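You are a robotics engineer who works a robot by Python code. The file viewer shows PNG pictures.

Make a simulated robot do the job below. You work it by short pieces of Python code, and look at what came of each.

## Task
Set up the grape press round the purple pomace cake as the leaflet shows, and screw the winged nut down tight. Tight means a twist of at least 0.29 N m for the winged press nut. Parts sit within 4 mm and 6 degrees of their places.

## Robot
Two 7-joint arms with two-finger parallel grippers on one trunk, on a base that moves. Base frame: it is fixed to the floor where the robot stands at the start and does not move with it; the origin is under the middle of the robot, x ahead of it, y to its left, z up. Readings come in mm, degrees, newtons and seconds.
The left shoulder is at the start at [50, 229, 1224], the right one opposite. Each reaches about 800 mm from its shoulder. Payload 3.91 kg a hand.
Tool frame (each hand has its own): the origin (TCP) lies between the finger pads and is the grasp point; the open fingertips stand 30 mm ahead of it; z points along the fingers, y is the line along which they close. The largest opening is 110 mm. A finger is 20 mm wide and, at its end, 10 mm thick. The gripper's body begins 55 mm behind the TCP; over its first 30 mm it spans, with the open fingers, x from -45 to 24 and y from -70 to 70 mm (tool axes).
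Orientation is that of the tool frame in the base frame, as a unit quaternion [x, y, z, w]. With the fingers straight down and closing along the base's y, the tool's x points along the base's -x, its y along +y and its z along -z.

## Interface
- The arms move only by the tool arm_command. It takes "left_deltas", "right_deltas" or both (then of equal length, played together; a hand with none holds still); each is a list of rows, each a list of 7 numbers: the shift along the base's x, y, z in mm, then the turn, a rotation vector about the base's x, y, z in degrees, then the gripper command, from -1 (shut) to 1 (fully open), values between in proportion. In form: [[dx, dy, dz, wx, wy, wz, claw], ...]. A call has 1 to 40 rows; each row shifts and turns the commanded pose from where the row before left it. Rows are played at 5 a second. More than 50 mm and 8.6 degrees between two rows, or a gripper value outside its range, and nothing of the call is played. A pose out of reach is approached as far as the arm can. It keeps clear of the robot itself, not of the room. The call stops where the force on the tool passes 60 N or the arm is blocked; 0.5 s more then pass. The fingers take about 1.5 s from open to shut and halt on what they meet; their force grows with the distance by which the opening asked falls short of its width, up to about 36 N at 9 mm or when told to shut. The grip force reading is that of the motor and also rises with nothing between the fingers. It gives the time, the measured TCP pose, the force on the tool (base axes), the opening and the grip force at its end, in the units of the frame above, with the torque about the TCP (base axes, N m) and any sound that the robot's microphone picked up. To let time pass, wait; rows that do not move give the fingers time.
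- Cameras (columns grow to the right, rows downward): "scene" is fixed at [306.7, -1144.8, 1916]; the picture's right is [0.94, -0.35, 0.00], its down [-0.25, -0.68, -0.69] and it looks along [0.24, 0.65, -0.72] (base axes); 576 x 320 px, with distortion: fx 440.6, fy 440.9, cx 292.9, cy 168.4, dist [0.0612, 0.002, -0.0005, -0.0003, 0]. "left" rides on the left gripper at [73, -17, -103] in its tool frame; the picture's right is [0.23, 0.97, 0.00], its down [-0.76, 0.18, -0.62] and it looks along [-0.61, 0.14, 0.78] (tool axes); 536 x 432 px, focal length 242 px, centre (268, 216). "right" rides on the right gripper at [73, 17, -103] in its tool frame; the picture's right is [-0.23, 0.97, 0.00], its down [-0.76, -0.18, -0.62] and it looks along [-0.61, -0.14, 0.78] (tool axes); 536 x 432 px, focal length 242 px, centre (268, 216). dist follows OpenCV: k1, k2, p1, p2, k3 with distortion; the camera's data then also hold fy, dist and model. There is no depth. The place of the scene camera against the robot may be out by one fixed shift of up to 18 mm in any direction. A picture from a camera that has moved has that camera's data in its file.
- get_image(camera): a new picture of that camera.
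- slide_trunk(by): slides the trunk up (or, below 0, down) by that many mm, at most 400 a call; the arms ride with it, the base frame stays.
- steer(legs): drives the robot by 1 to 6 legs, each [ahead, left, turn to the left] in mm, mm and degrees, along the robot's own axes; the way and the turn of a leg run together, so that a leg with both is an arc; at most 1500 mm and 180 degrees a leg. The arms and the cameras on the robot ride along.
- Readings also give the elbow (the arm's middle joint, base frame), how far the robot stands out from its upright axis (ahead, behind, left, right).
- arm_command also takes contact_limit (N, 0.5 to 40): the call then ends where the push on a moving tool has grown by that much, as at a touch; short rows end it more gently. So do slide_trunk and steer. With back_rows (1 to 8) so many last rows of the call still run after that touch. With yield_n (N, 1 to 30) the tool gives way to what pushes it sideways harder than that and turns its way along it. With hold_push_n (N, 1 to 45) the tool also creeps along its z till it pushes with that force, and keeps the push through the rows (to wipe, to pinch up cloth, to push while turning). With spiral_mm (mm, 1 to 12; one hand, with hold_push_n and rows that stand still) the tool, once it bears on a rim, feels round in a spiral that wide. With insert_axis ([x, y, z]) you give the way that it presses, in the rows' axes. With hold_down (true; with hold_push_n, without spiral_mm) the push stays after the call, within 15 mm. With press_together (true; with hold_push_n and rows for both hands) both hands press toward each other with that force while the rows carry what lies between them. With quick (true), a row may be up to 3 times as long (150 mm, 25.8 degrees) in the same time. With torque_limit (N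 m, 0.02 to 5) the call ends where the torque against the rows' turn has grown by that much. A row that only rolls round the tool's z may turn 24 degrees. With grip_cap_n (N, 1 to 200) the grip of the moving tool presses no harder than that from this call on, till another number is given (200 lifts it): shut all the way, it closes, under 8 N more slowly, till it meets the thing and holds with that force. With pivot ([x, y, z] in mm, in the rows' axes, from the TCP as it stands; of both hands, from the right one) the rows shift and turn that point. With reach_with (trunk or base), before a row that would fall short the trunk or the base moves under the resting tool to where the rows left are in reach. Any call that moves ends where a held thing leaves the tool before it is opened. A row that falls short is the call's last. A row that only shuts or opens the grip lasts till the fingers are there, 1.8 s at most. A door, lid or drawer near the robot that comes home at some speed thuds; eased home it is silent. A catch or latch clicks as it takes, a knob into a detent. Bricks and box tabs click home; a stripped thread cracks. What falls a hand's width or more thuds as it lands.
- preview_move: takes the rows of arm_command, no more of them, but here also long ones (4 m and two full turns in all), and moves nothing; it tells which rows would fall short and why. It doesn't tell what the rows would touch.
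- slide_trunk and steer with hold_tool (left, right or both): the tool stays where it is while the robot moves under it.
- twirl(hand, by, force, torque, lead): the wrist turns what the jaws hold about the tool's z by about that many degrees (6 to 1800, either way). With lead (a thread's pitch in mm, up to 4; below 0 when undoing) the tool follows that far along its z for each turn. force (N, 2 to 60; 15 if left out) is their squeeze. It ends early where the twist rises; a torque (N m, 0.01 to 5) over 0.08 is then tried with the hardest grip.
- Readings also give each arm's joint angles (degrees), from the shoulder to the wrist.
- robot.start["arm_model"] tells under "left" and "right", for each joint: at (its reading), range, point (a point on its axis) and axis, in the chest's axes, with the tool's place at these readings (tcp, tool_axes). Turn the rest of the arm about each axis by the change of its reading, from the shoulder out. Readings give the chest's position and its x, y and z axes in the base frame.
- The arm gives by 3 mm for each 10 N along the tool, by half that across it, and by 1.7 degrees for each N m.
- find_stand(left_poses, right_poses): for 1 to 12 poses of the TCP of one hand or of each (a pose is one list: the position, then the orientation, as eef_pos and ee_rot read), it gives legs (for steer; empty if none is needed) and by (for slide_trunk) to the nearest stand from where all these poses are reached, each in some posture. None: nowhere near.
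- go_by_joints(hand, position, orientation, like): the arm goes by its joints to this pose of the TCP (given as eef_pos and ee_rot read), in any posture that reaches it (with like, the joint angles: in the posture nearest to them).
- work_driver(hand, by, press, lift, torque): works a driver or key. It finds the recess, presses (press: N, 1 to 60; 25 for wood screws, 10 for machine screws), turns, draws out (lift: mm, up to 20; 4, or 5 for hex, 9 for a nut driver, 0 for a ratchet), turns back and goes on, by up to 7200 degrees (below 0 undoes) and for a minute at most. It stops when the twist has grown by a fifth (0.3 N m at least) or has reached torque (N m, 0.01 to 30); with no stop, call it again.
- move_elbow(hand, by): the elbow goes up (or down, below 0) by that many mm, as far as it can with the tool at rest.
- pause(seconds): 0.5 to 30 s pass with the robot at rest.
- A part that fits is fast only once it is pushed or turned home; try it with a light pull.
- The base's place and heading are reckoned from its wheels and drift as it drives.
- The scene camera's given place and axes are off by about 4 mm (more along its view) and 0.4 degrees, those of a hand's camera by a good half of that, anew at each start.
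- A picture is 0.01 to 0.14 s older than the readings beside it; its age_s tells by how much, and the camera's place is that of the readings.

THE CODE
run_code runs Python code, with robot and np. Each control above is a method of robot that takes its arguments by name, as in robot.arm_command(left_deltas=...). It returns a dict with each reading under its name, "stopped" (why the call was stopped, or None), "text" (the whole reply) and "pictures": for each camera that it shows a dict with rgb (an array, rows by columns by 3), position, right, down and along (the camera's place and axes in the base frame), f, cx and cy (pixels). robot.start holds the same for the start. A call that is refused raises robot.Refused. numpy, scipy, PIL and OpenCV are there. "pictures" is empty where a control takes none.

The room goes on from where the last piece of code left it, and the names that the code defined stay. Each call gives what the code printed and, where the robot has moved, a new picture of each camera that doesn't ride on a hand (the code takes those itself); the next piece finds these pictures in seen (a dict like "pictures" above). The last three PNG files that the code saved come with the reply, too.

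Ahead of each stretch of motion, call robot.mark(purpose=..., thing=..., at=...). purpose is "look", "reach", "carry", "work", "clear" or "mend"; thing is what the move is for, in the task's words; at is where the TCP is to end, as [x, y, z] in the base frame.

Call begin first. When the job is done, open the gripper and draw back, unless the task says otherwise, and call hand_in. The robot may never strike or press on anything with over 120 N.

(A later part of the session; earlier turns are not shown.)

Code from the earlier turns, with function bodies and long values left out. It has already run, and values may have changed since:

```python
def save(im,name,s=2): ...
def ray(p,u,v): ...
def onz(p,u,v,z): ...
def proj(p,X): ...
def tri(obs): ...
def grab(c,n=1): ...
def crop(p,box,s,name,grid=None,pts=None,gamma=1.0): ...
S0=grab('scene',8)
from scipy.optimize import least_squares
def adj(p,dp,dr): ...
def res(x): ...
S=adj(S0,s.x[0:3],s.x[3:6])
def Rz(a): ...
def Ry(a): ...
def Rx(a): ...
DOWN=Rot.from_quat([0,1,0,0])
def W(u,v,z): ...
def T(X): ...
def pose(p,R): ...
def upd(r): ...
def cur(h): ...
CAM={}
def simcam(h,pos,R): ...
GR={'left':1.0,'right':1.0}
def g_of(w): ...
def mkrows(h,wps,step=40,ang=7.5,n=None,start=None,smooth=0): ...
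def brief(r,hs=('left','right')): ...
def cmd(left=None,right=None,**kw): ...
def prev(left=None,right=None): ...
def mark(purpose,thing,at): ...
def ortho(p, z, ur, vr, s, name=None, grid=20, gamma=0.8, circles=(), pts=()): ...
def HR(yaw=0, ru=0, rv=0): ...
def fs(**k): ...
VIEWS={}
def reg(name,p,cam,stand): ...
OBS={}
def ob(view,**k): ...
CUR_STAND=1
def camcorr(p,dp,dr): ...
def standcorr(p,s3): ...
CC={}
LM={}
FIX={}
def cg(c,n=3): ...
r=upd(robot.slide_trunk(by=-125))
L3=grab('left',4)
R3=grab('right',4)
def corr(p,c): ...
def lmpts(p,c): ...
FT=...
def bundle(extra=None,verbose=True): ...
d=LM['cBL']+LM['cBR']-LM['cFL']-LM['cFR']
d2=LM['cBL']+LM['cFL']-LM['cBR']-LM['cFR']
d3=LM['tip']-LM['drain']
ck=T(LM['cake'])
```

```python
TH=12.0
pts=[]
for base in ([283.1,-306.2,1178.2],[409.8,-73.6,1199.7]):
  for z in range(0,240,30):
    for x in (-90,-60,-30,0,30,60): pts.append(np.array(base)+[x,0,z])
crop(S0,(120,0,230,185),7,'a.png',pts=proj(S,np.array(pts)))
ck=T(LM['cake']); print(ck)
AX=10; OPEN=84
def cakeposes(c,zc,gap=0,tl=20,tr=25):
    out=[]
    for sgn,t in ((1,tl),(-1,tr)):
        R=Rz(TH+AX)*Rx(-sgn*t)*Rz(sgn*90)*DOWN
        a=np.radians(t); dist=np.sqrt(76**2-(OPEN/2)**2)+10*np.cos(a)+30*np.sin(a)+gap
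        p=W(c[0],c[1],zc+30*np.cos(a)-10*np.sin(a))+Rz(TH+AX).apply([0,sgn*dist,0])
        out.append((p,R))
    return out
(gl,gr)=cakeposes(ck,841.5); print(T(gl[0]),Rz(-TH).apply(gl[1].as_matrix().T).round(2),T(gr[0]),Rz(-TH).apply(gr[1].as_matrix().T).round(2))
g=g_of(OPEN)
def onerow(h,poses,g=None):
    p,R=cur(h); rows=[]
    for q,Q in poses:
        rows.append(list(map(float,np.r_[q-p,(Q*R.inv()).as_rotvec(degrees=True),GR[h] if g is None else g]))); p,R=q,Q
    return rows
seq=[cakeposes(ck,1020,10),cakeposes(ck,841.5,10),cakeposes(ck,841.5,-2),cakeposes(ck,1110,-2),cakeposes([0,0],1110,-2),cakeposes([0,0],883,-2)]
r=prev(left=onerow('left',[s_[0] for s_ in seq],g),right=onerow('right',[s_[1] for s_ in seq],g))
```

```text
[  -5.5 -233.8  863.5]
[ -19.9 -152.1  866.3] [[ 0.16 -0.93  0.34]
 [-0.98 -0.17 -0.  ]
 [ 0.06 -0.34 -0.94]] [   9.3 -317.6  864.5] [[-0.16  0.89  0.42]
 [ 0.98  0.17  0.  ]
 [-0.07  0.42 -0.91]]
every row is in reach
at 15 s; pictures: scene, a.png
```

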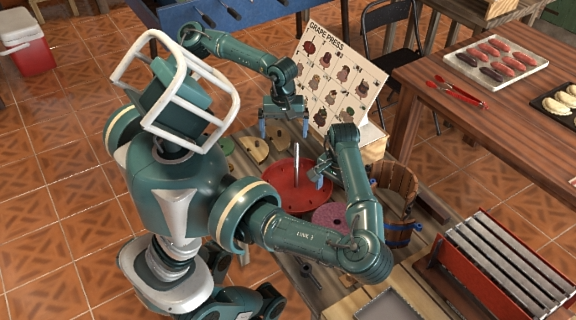

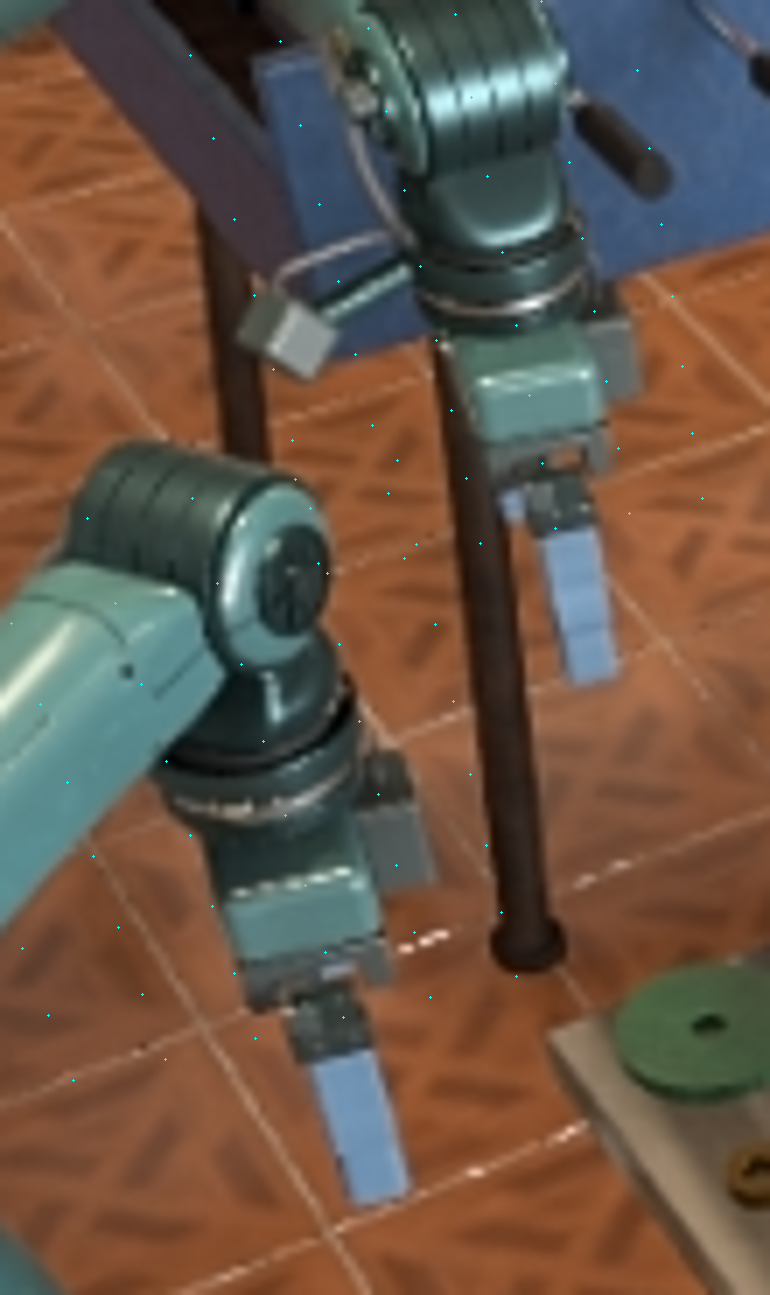

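```python
a=cakeposes(ck,1035,10); b=cakeposes(ck,900,10)
N=18
lr=mkrows('left',[(a[0][0],a[0][1],g,13),(b[0][0],None,None,5)],n=N,smooth=1)
rr=mkrows('right',[(a[1][0]-[0,0,30],a[1][1],g,14),(b[1][0],None,None,4)],n=N,smooth=1)
r=prev(lr,rr); assert 'every row' in r['text']
mark('reach','pomace cake',gr[0])
r=cmd(lr,rr); print(T(r['left_elbow']),T(r['right_elbow']),r['chest position'])
L4=grab('left',4);R4=grab('right',4)
crop(L4,(0,0,536,290),3,'a.png',20,pts=lmpts(L4,'left'));crop(R4,(0,0,536,290),3,'b.png',20,pts=lmpts(R4,'right'))
```

```text
every row is in reach
stopped: None t 18.9
  left T [ -19.1 -141.   924.9] rot [-17.2  14.5  98.9] F [ 0.7  0.1 -0.1] M [ 0.02 -0.04  0.  ] w 83.4 gf 0.1 q [ 110.  -11. -107.   88.  -67.   51.   -5.]
  right T [   9.6 -324.9  921.6] rot [ 17.2  20.7 -78.6] F [0.1 0.1 0.1] M [-0.01  0.    0.  ] w 84.1 gf 0.0 q [-17.  67.  32. 118. -80. 101. -62.]
  extra {"left joints allow a turn about the tool's z of": [170.0, -150.0], "right joints allow a turn about the tool's z of": [230.0, -110.0], 'stops so far': 1}
[-120.4  195.  1194.3] [-224.4 -531.6  987.6] [269.7, -355.1, 1099.8]
at 19 s; pictures: scene, a.png, b.png
```

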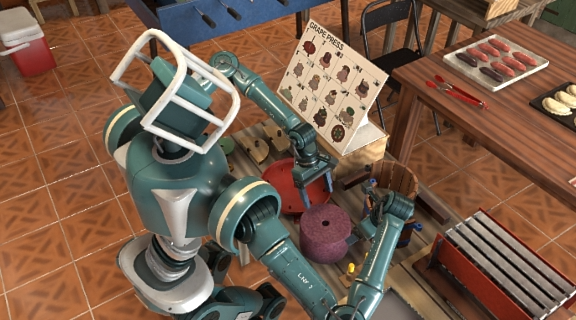

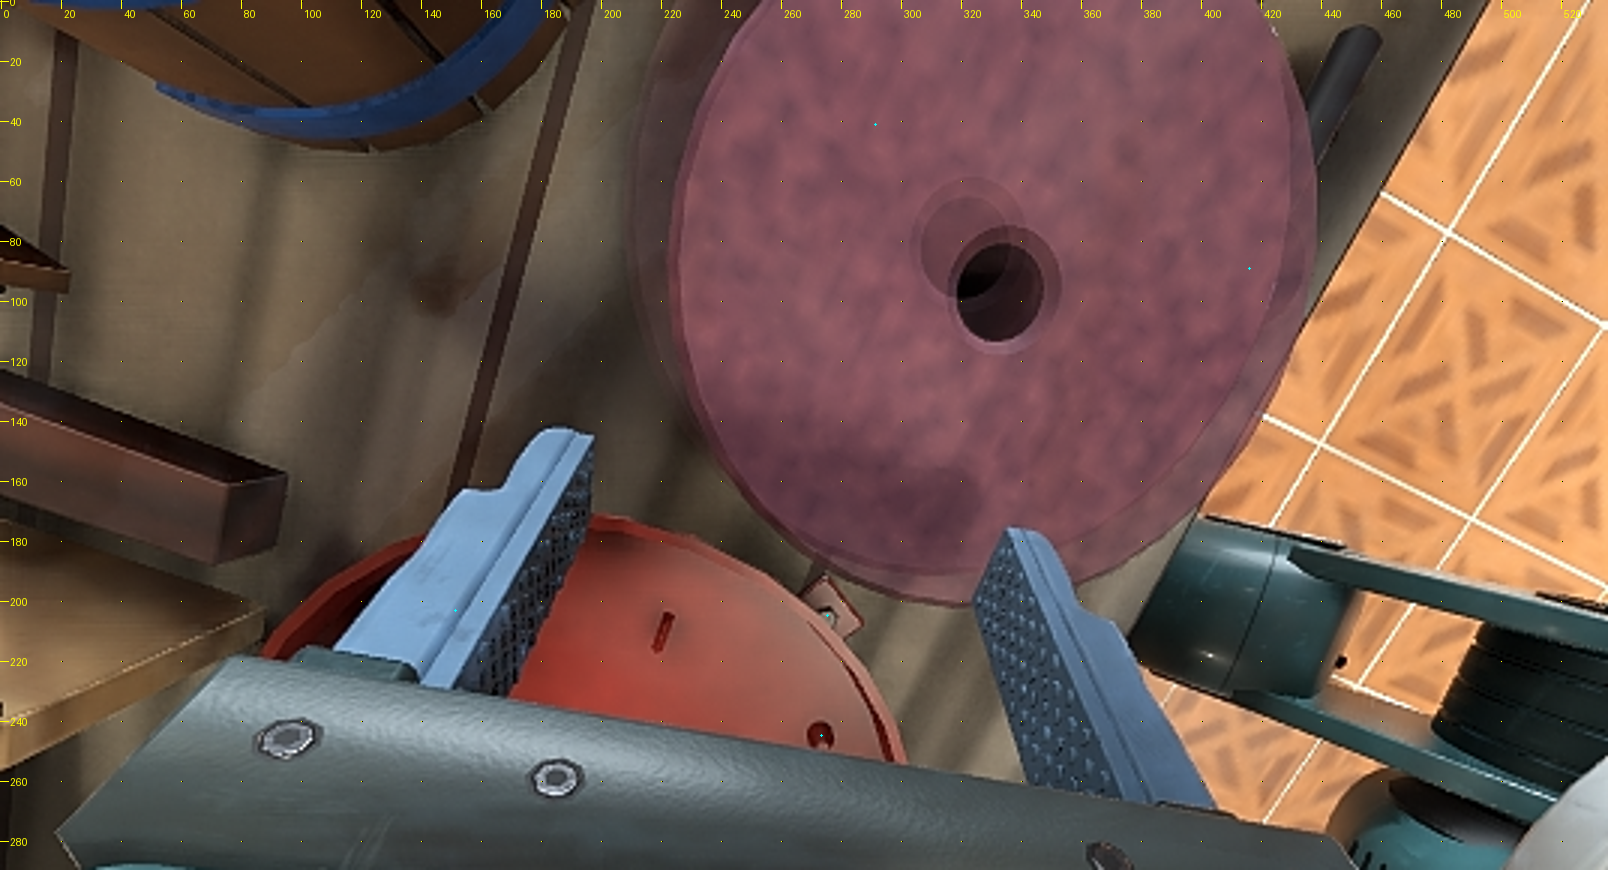

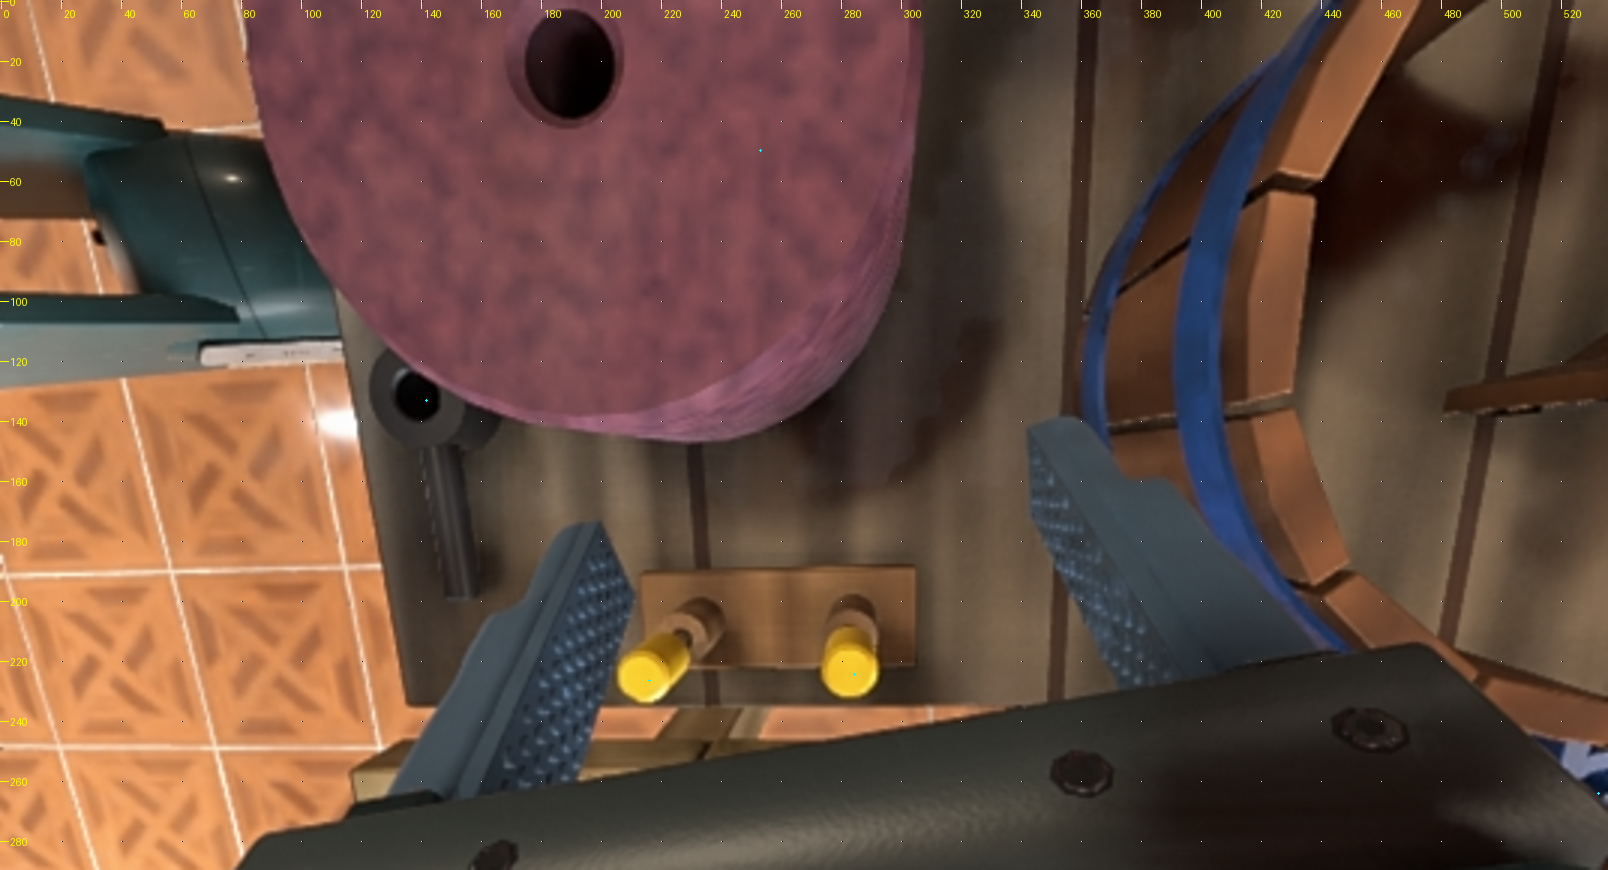

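```python
print(r['text'])
print(np.round(rr,1)); print(np.round(lr,1))
L4=grab('left',3);R4=grab('right',3);S4=grab('scene',4)
crop(L4,(0,0,536,290),3,'a.png',20,pts=lmpts(L4,'left'));crop(R4,(0,0,536,290),3,'b.png',20,pts=lmpts(R4,'right'))
crop(S4,(240,110,460,320),6,'c.png',20)
```

```text
clock: 18.9
left_eef_pos: [661.9, -370.2, 924.9]
left_ee_rot: [0.817, -0.551, 0.142, 0.096]
left_contact_force: [0.7, 0.2, -0.1]
left_wrist_torque: [0.03, -0.03, 0.0]
left_grip_width: 83.4
left_grip_force: 0.1
left_joint angles: [109.7, -10.7, -107.4, 87.8, -66.8, 51.2, -5.1]
left_elbow: [492.9, -62.6, 1194.3]
right_eef_pos: [728.2, -544.1, 921.6]
right_ee_rot: [0.546, 0.81, 0.119, -0.179]
right_contact_force: [0.1, 0.1, 0.1]
right_wrist_torque: [-0.01, 0.0, 0.0]
right_grip_width: 84.1
right_grip_force: 0.0
right_joint angles: [-17.0, 67.0, 32.0, 118.1, -80.4, 101.2, -61.5]
right_elbow: [542.3, -795.0, 987.6]
left joints allow a turn about the tool's z of: [170.0, -150.0]
right joints allow a turn about the tool's z of: [230.0, -110.0]
trunk travel left (down, up): [-319.0, 184.0]
robot x, y, heading: [268.6, -355.6, 28.2]
stands out: [404.0, 295.0, 295.0, 583.0]
chest position: [269.7, -355.1, 1099.8]
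chest axes: [[0.8834, 0.4687, 0.0001], [-0.4687, 0.8834, -0.0001], [-0.0002, 0.0, 1.0]]
stops so far: 1
[[  4.8  -3.7  -1.9   0.7   1.9  -6.7   1. ]
 [  4.8  -3.7  -1.9   0.7   1.9  -6.7   0.9]
 [  4.8  -3.7  -1.9   0.7   1.9  -6.7   0.9]
 [  4.8  -3.7  -1.9   0.7   1.9  -6.7   0.9]
 [  4.8  -3.7  -1.9   0.7   1.9  -6.7   0.8]
 [  4.8  -3.7  -1.9   0.7   1.9  -6.7   0.8]
 [  4.8  -3.7  -1.9   0.7   1.9  -6.7   0.8]
 [  4.8  -3.7  -1.9   0.7   1.9  -6.7   0.7]
 [  4.8  -3.7  -1.9   0.7   1.9  -6.7   0.7]
 [  4.8  -3.7  -1.9   0.7   1.9  -6.7   0.7]
 [  4.8  -3.7  -1.9   0.7   1.9  -6.7   0.6]
 [  4.8  -3.7  -1.9   0.7   1.9  -6.7   0.6]
 [  4.8  -3.7  -1.9   0.7   1.9  -6.7   0.6]
 [  3.6  -2.8  -8.    0.7   1.9  -6.7   0.5]
 [  1.2  -0.9 -20.2  -0.   -0.    0.    0.5]
 [  0.    0.  -26.2   0.    0.    0.    0.5]
 [  0.    0.  -26.2   0.    0.    0.    0.5]
 [  0.    0.  -26.2   0.    0.    0.    0.5]]
[[  4.1 -10.1  -1.7  -1.6  -0.1   3.2   1. ]
 [  4.1 -10.1  -1.7  -1.6  -0.1   3.2   0.9]
 [  4.1 -10.1  -1.7  -1.6  -0.1   3.2   0.9]
 [  4.1 -10.1  -1.7  -1.6  -0.1   3.2   0.9]
 [  4.1 -10.1  -1.7  -1.6  -0.1   3.2   0.8]
 [  4.1 -10.1  -1.7  -1.6  -0.1   3.2   0.8]
 [  4.1 -10.1  -1.7  -1.6  -0.1   3.2   0.7]
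 [  4.1 -10.1  -1.7  -1.6  -0.1   3.2   0.7]
 [  4.1 -10.1  -1.7  -1.6  -0.1   3.2   0.7]
 [  4.1 -10.1  -1.7  -1.6  -0.1   3.2   0.6]
 [  4.1 -10.1  -1.7  -1.6  -0.1   3.2   0.6]
 [  4.1 -10.1  -1.7  -1.6  -0.1   3.2   0.6]
 [  3.1  -7.5  -8.   -1.6  -0.1   3.2   0.5]
 [  1.   -2.5 -20.7   0.   -0.   -0.    0.5]
 [  0.    0.  -27.    0.    0.    0.    0.5]
 [  0.    0.  -27.    0.    0.    0.    0.5]
 [  0.    0.  -27.    0.    0.    0.    0.5]
 [  0.    0.  -27.    0.    0.    0.    0.5]]
at 19 s; pictures: a.png, b.png, c.png
```

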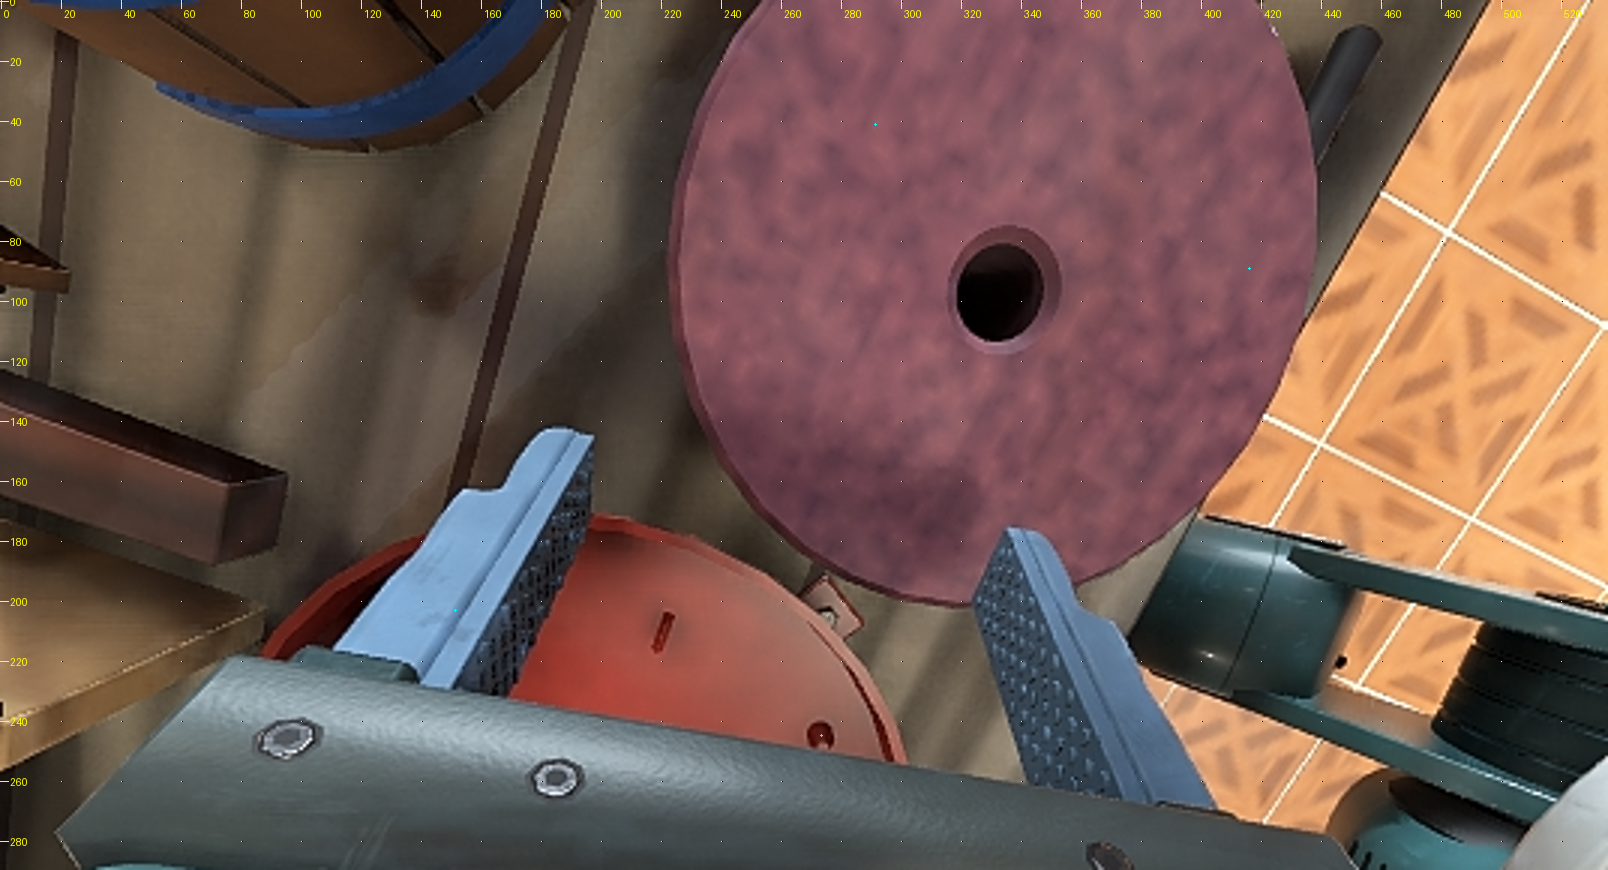

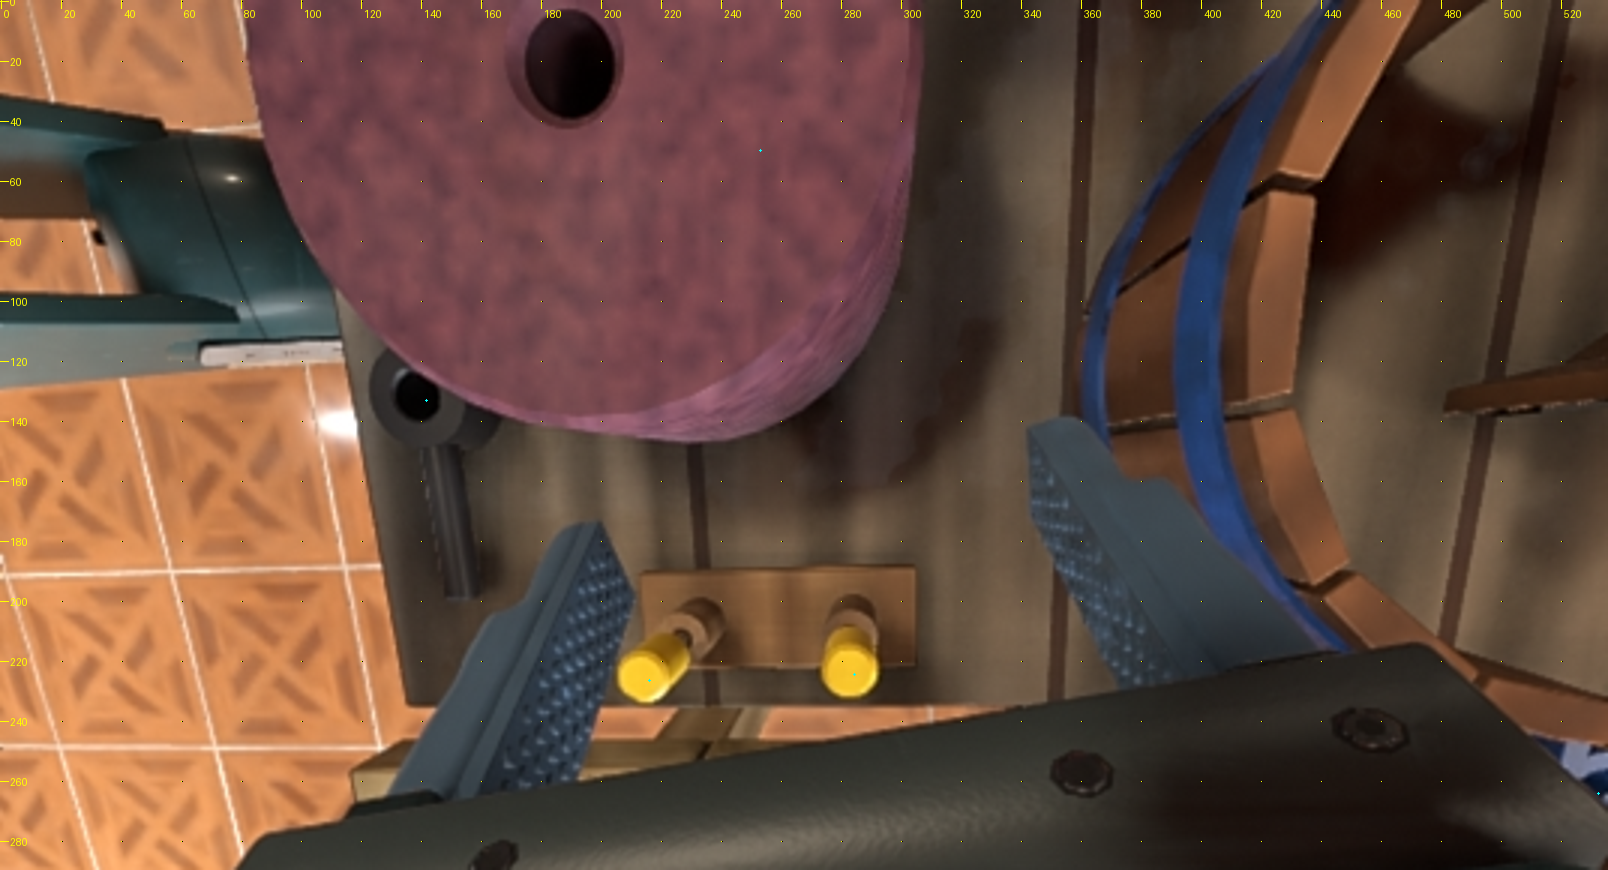

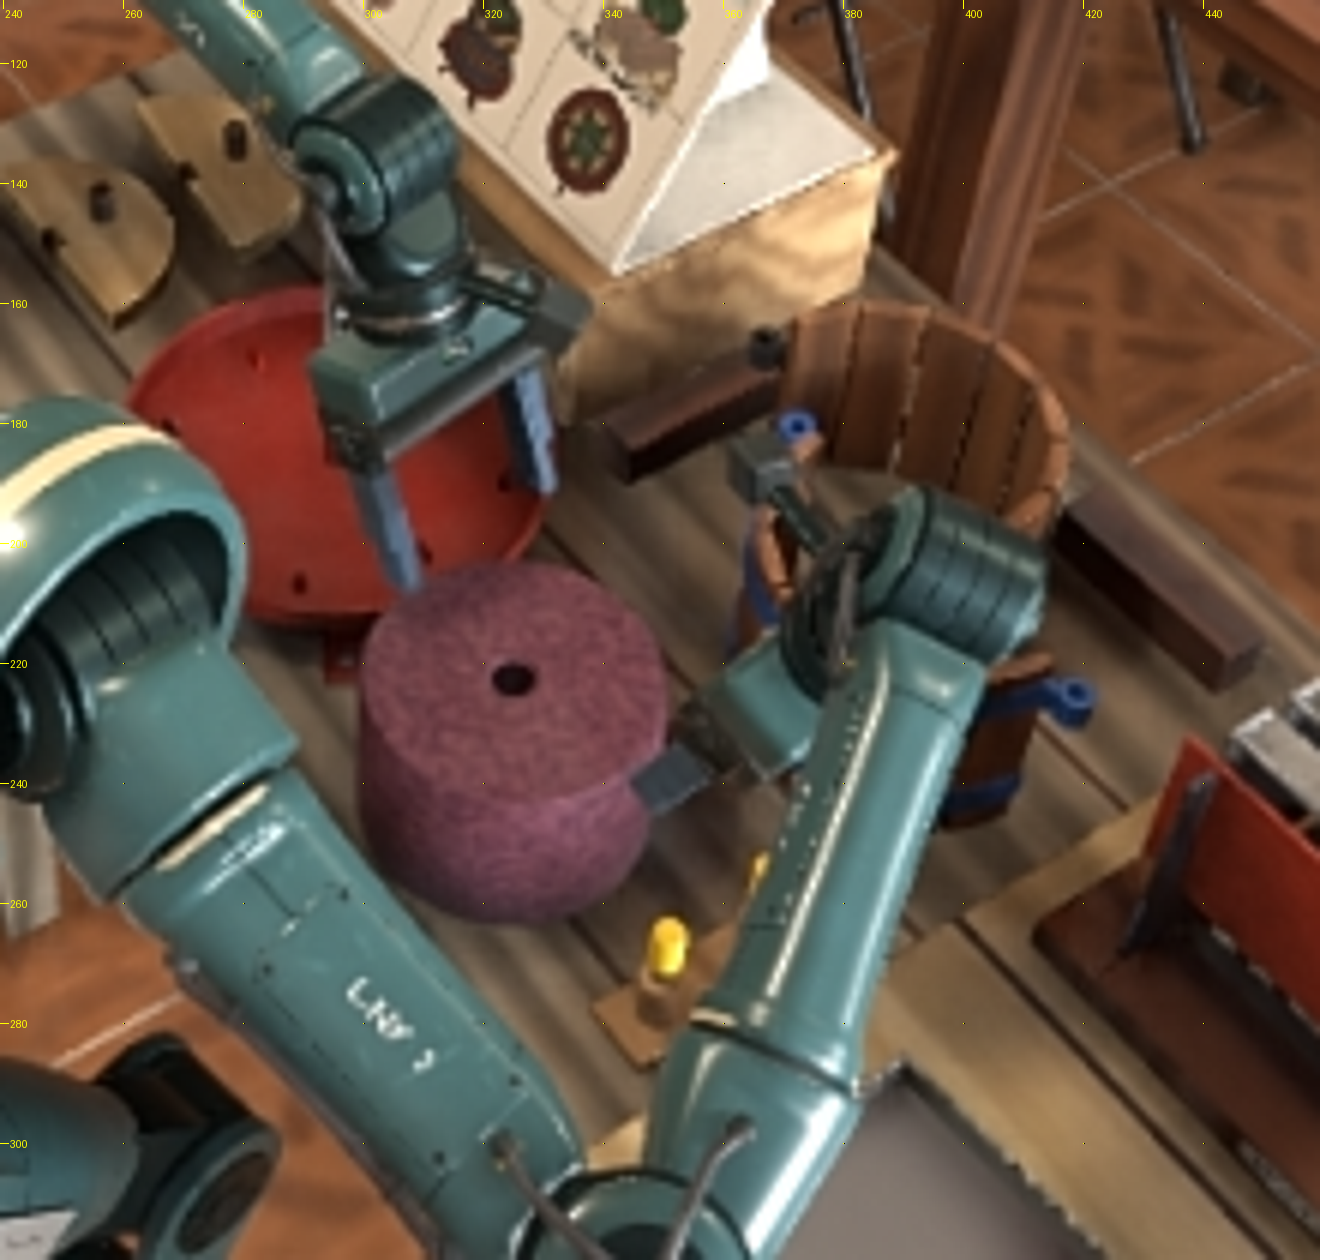

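```python
r=upd(robot.pause(seconds=1.0)); brief(r)
L5=grab('left',3);R5=grab('right',3)
print(np.abs(L5['rgb'].astype(int)-L4['rgb']).mean(),np.abs(R5['rgb'].astype(int)-R4['rgb']).mean())
crop(L5,(200,50,400,260),6,'a.png',10);crop(R5,(110,0,310,250),5,'b.png',10)
```

```text
stopped: None t 20.1
  left T [ -18.9 -141.1  925.1] rot [-17.2  14.5  98.7] F [ 0.3  0.4 -0.7] M [-0.01  0.01 -0.03] w 83.4 gf 0.0 q [ 110.  -11. -107.   88.  -67.   51.   -5.]
  right T [   9.8 -324.9  922.1] rot [ 17.2  20.9 -78.8] F [-0.2  0.9  0.3] M [-0.03 -0.    0.01] w 84.1 gf 0.0 q [-17.  67.  32. 118. -80. 101. -61.]
  extra {'left_mean force': [0.07, -0.01, -0.1], 'right_mean force': [0.09, 0.18, 0.16], 'stops so far': 1}
4.377359441219827 2.1880283190528838
at 20 s; pictures: scene, a.png, b.png
```

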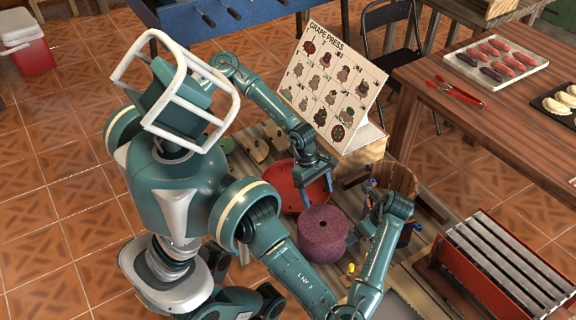

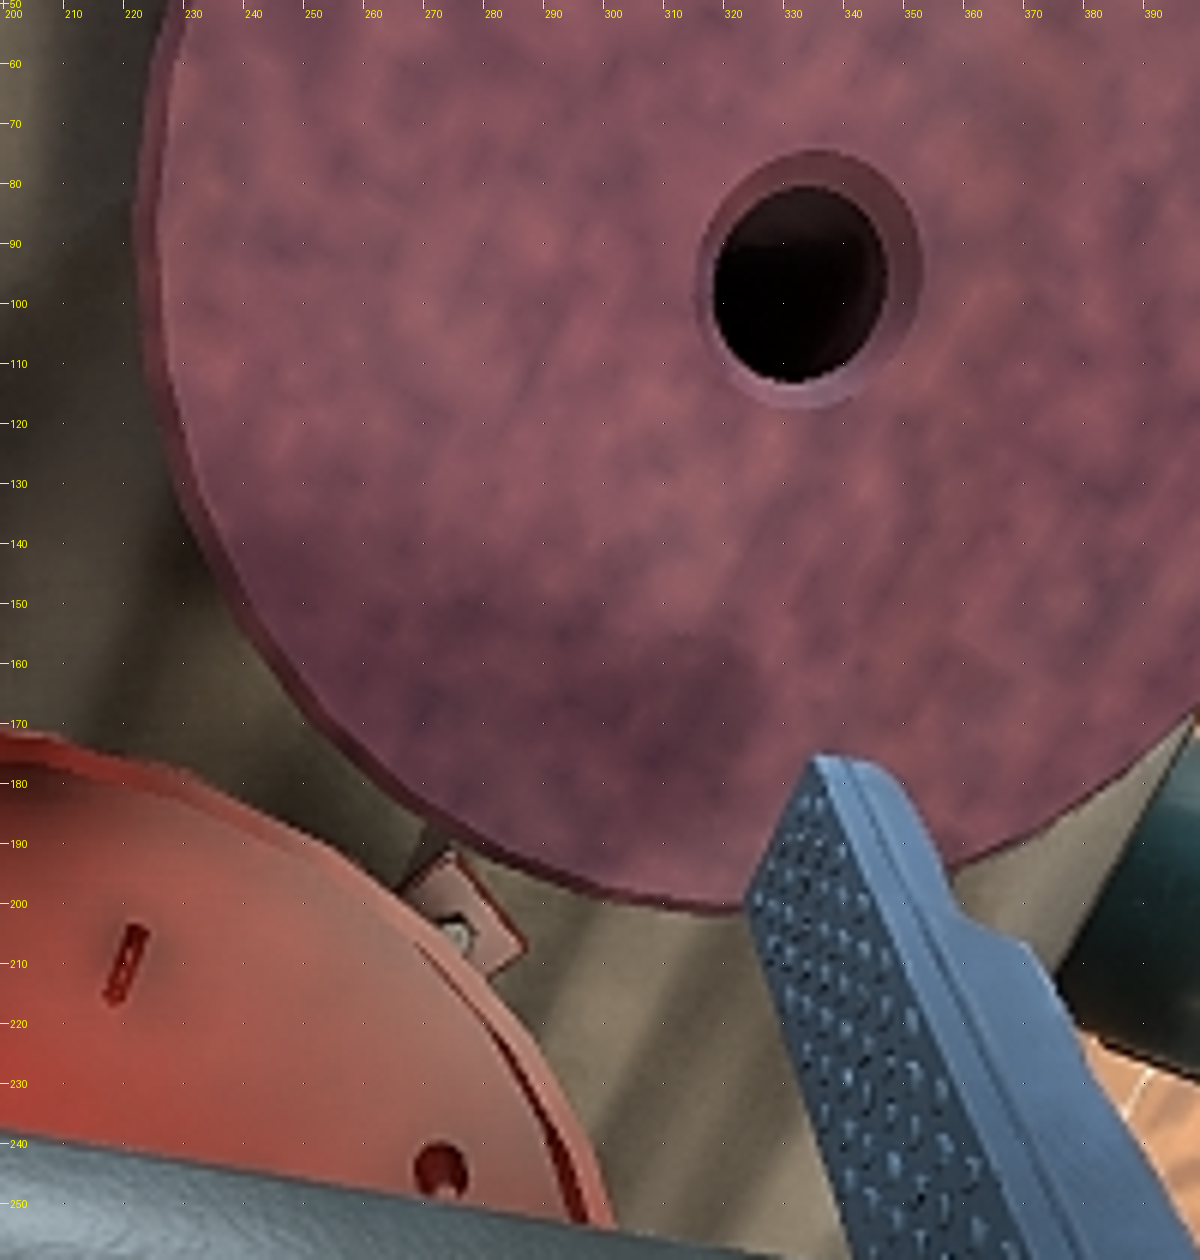

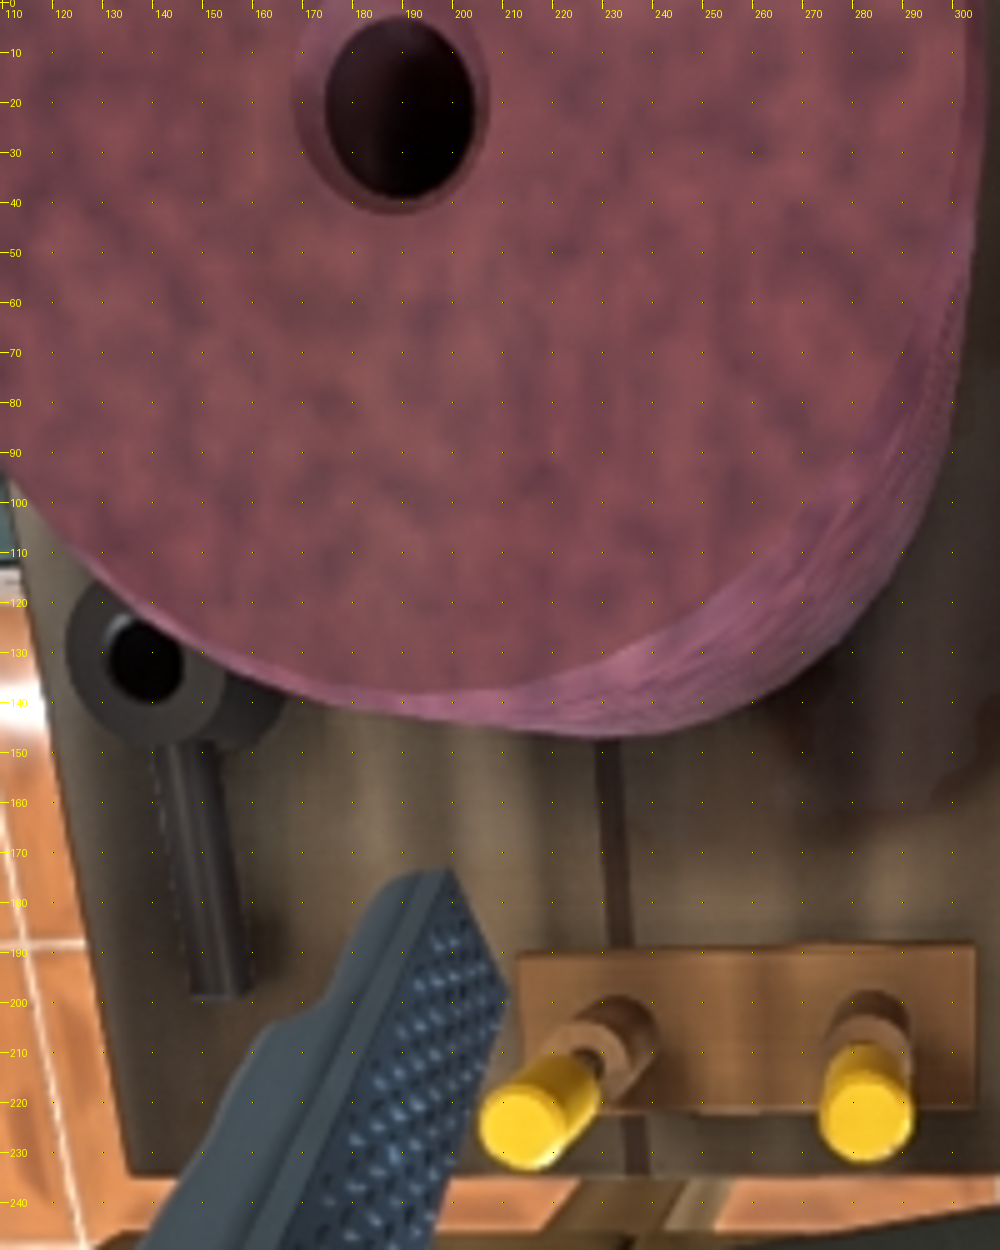

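```python
reg('L5',L5,'left',1);reg('R5',R5,'right',1)
ob('L5',cake2=(334.2,96.5),bolt=(275.5,205.6),cFR=(273.1,245.5))
ob('R5',cake2=(187.8,20.2),pin1=(214,224.8),pin2=(282.9,223.4),nut=(138,130.8))
bundle()
C=np.r_[LM['tip'][:2],0]; ck=T(LM['cake2']); print(C,ck)
ortho(FIX['L5'],ck[2]-2,(-140,60),(-310,-80),5,'a.png',20,circles=[(ck[0],ck[1],76),(ck[0],ck[1],10)])
```

```text
cost 35.5 {'scene': [-1.72, 5.04, -7.18, -0.19, -0.23, 0.23], 'left': [2.28, 0.65, 0.24, -0.16, -0.12, 0.03], 'right': [-1.94, 2.43, 4.51, -0.06, 0.02, 0.22]} stands [ 3.85  0.42 -0.5 ]
corner [-183.7  397.2  757.1] sd [1.5 2.4 3.4] {'S0': 0.3, 'L0': 0.3, 'R0': 0.4}
green [-113.8  344.1  770.2] sd [1.3 1.9 2.6] {'S0': 0.2, 'L0': 0.1, 'R0': 0.3, 'L2': 0.4}
washer [-140.   231.5  769.2] sd [1.1 1.5 2.2] {'S0': 0.4, 'L0': 0.3, 'R0': 0.5, 'L2': 0.2}
drain [-1.037e+02 -6.000e-01  7.994e+02] sd [0.7 0.8 1.4] {'S0': 0.0, 'L0': 0.3, 'R0': 0.0, 'L2': 0.2, 'R2': 0.1, 'L3': 0.3, 'R3': 0.2}
nut [-142.8 -271.7  787.7] sd [0.8 0.6 1.4] {'S0': 0.3, 'L0': 0.2, 'R0': 0.0, 'R5': 0.1}
cake [  -6.1 -233.2  865.7] sd [0.6 0.5 1.4] {'S0': 0.2, 'L0': 0.4, 'R2': 0.5, 'R3': 0.2}
bolt [ -59.7 -104.   769.4] sd [0.6 0.7 1.8] {'S0': 0.3, 'R0': 0.4, 'R2': 0.2, 'R3': 0.3, 'L5': 0.1}
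pin2 [  10.8 -360.1  841. ] sd [0.6 0.6 1.6] {'S0': 0.3, 'L0': 0.5, 'R2': 0.2, 'R3': 0.1, 'R5': 0.1}
tip [-3.0000e-01 -3.0000e-01  1.0012e+03] sd [0.5 0.7 1.2] {'L2': 0.5, 'R2': 0.9, 'L3': 0.5}
blueL [ 178.9 -172.3  876.5] sd [1.3 0.7 2. ] {'S0': 0.1, 'L2': 0.1, 'R2': 0.1}
blueR [ 178.  -378.3  877.8] sd [1.6 0.8 2. ] {'S0': 0.1, 'R2': 0.1, 'R3': 0.0}
blackL [ 220.4 -101.1  856.1] sd [1.6 1.  2.4] {'S0': 0.2, 'L2': 0.1, 'R2': 0.3}
blackR [ 210.7 -306.8  857.6] sd [2.1 1.1 3. ] {'S0': 0.2, 'R2': 0.1}
pin1 [ -50.8 -360.9  841.6] sd [0.6 0.6 1.4] {'S0': 0.1, 'R2': 0.8, 'R3': 0.2, 'R5': 0.1}
cFR [-68.  -68.4 804.5] sd [0.5 0.6 1.4] {'L0': 0.1, 'L2': 0.1, 'R2': 0.3, 'L3': 0.2, 'R3': 0.1, 'L5': 0.1}
cFL [-68.   67.5 804.8] sd [0.7 1.  1.5] {'L0': 0.1, 'L2': 0.2, 'R2': 0.1, 'L3': 0.4, 'R3': 0.1}
cBL [ 68.1  67.4 804.5] sd [0.8 1.  1.7] {'L0': 0.2, 'L2': 0.6, 'R2': 0.1, 'R3': 0.2}
cBR [ 67.3 -68.8 804.4] sd [0.9 0.8 2.5] {'L2': 0.4, 'R2': 0.1, 'L3': 0.3}
cake2 [ -46.4 -215.2  866.2] sd [0.5 0.5 1.1] {'L5': 0.0, 'R5': 0.0}
[ 650.95137767 -228.68578911    0.        ] [ -46.  -214.9  866.2]
at 20 s; pictures: a.png
```

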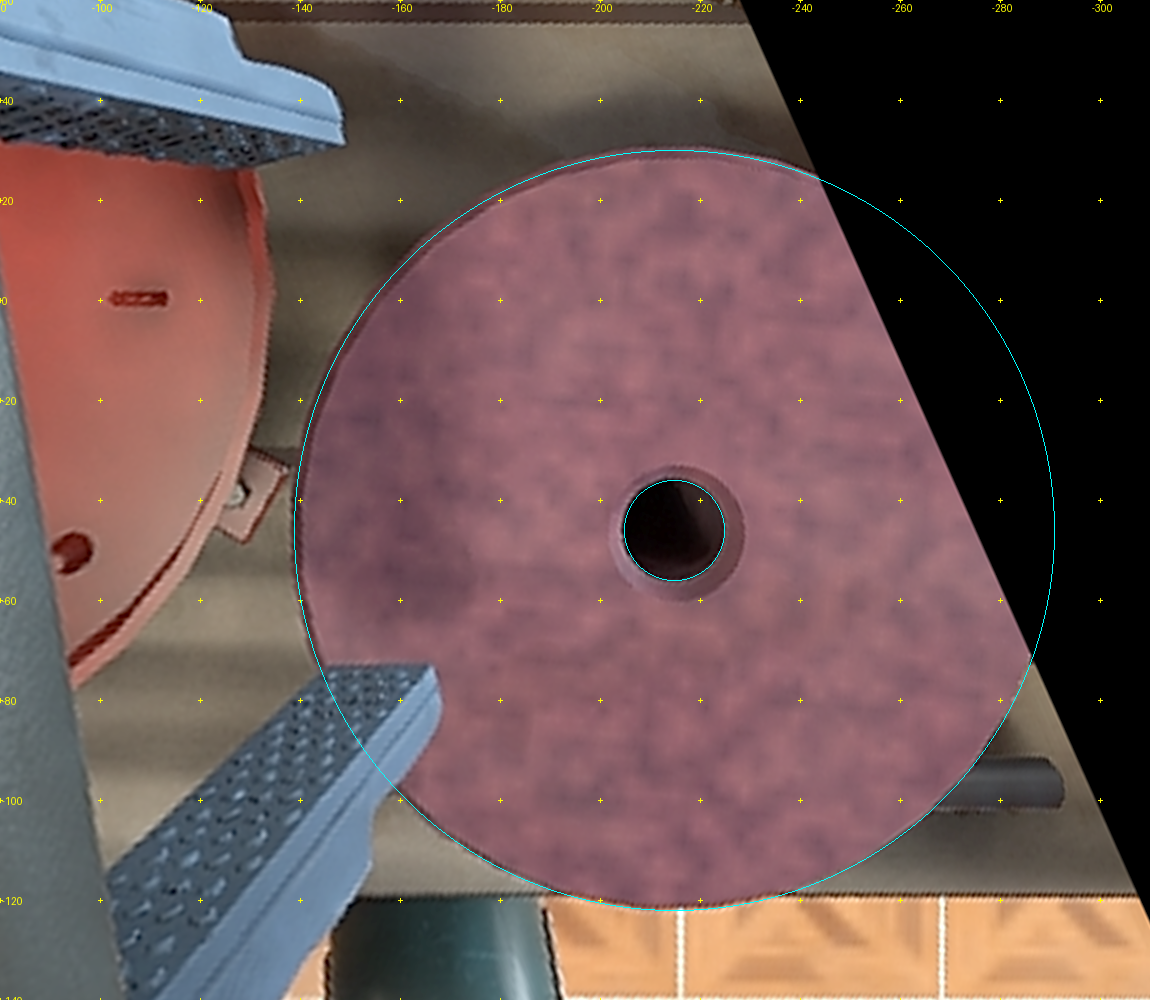

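```python
ZC=844
a=cakeposes(ck,888,10); b=cakeposes(ck,ZC+4,8); c=cakeposes(ck,ZC,2.5)
lr=mkrows('left',[(a[0][0],a[0][1],g,3),(b[0][0],None,None,3),(c[0][0],None,None,2)],n=8)
rr=mkrows('right',[(a[1][0],a[1][1],g,3),(b[1][0],None,None,3),(c[1][0],None,None,2)],n=8)
r=prev(lr,rr); assert 'every row' in r['text']
mark('reach','pomace cake',c[1][0])
r=cmd(lr,rr); print(T(r['left_elbow']),T(r['right_elbow']),r['chest position'],T(c[0][0]),T(c[1][0]))
p=cg('left',1); p=cg('left',2)
ortho(p,ck[2]-2,(-140,60),(-310,-80),4,'a.png',20,circles=[(ck[0],ck[1],76),(ck[0],ck[1],10)])
if r['stopped'] is None and max(np.linalg.norm(r['left_contact_force']),np.linalg.norm(r['right_contact_force']))<3:
    mark('work','pomace cake',c[1][0])
    mid=((cur('left')[0]-cur('right')[0])/2).tolist()
    z=[[0,0,0,0,0,0,g]]*4
    r=cmd(z,z,press_together=True,hold_push_n=20,pivot=mid); print(r['text'])
    p=cg('left',1); p=cg('left',2)
    ortho(p,ck[2]-2,(-140,60),(-310,-80),4,'b.png',20,circles=[(ck[0],ck[1],76),(ck[0],ck[1],10)])
```

```text
every row is in reach
stopped: None t 22.1
  left T [ -62.9 -132.5  869.5] rot [-17.4  14.9  99.3] F [-0.2  0.6  0.9] M [-0.01 -0.03  0.04] w 83.4 gf 0.6 q [ 109.  -11. -115.   98.  -75.   40.    7.]
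  right T [ -27.8 -303.2  866. ] rot [ 17.3  20.8 -78.6] F [ 0.   1.1 -0.9] M [ 0.02 -0.02  0.01] w 84.1 gf 0.0 q [-28.  60.  33. 127. -88.  96. -62.]
  extra {"left joints allow a turn about the tool's z of": [180.0, -130.0], "right joints allow a turn about the tool's z of": [230.0, -110.0], 'stops so far': 1}
[-116.   194.2 1189.3] [-267.2 -527.1  961.8] [269.7, -355.0, 1099.9] [ -60.8 -130.7  868.8] [ -30.8 -301.2  867. ]
stopped: None t 23.1
  left T [ -60.6 -133.3  869.5] rot [-16.8  13.4  99.9] F [-3.2 18.2  3.4] M [0.39 0.09 0.35] w 83.6 gf 2.2 q [ 110.  -12. -114.   97.  -75.   42.    8.]
  right T [ -29.9 -297.7  867.6] rot [ 16.3  20.1 -78.6] F [ -0.4 -18.9  -0.1] M [-0.44 -0.04  0.22] w 84.5 gf 3.3 q [-27.  60.  32. 128. -89.  95. -60.]
  extra {'left_mean force': [-3.97, 12.85, 2.73], 'right_mean force': [2.35, -11.42, -0.05], "left joints allow a turn about the tool's z of": [180.0, -120.0], "right joints allow a turn about the tool's z of": [230.0, -110.0], 'stops so far': 1}
clock: 23.1
left_eef_pos: [619.4, -371.7, 869.5]
left_ee_rot: [0.822, -0.545, 0.138, 0.088]
left_contact_force: [-6.9, 17.1, 3.4]
left_mean force: [-3.97, 12.85, 2.73]
left_wrist_torque: [0.36, 0.17, 0.35]
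left_grip_width: 83.6
left_grip_force: 2.2
left_joint angles: [109.6, -12.3, -114.5, 97.3, -75.2, 41.7, 7.6]
left_elbow: [496.4, -68.6, 1191.8]
right_eef_pos: [683.6, -526.1, 867.6]
right_ee_rot: [0.546, 0.812, 0.113, -0.173]
right_contact_force: [3.5, -18.6, -0.1]
right_mean force: [2.35, -11.42, -0.05]
right_wrist_torque: [-0.42, -0.13, 0.22]
right_grip_width: 84.5
right_grip_force: 3.3
right_joint angles: [-27.2, 60.5, 31.5, 127.9, -89.1, 95.2, -59.8]
right_elbow: [506.3, -801.6, 965.5]
left joints allow a turn about the tool's z of: [180.0, -120.0]
right joints allow a turn about the tool's z of: [230.0, -110.0]
trunk travel left (down, up): [-319.0, 184.0]
robot x, y, heading: [268.6, -355.7, 28.1]
stands out: [397.0, 295.0, 295.0, 573.0]
chest position: [269.5, -355.2, 1099.9]
chest axes: [[0.8834, 0.4686, 0.0004], [-0.4686, 0.8834, -0.0002], [-0.0004, 0.0, 1.0]]
stops so far: 1
at 23 s; pictures: scene, a.png, b.png
```

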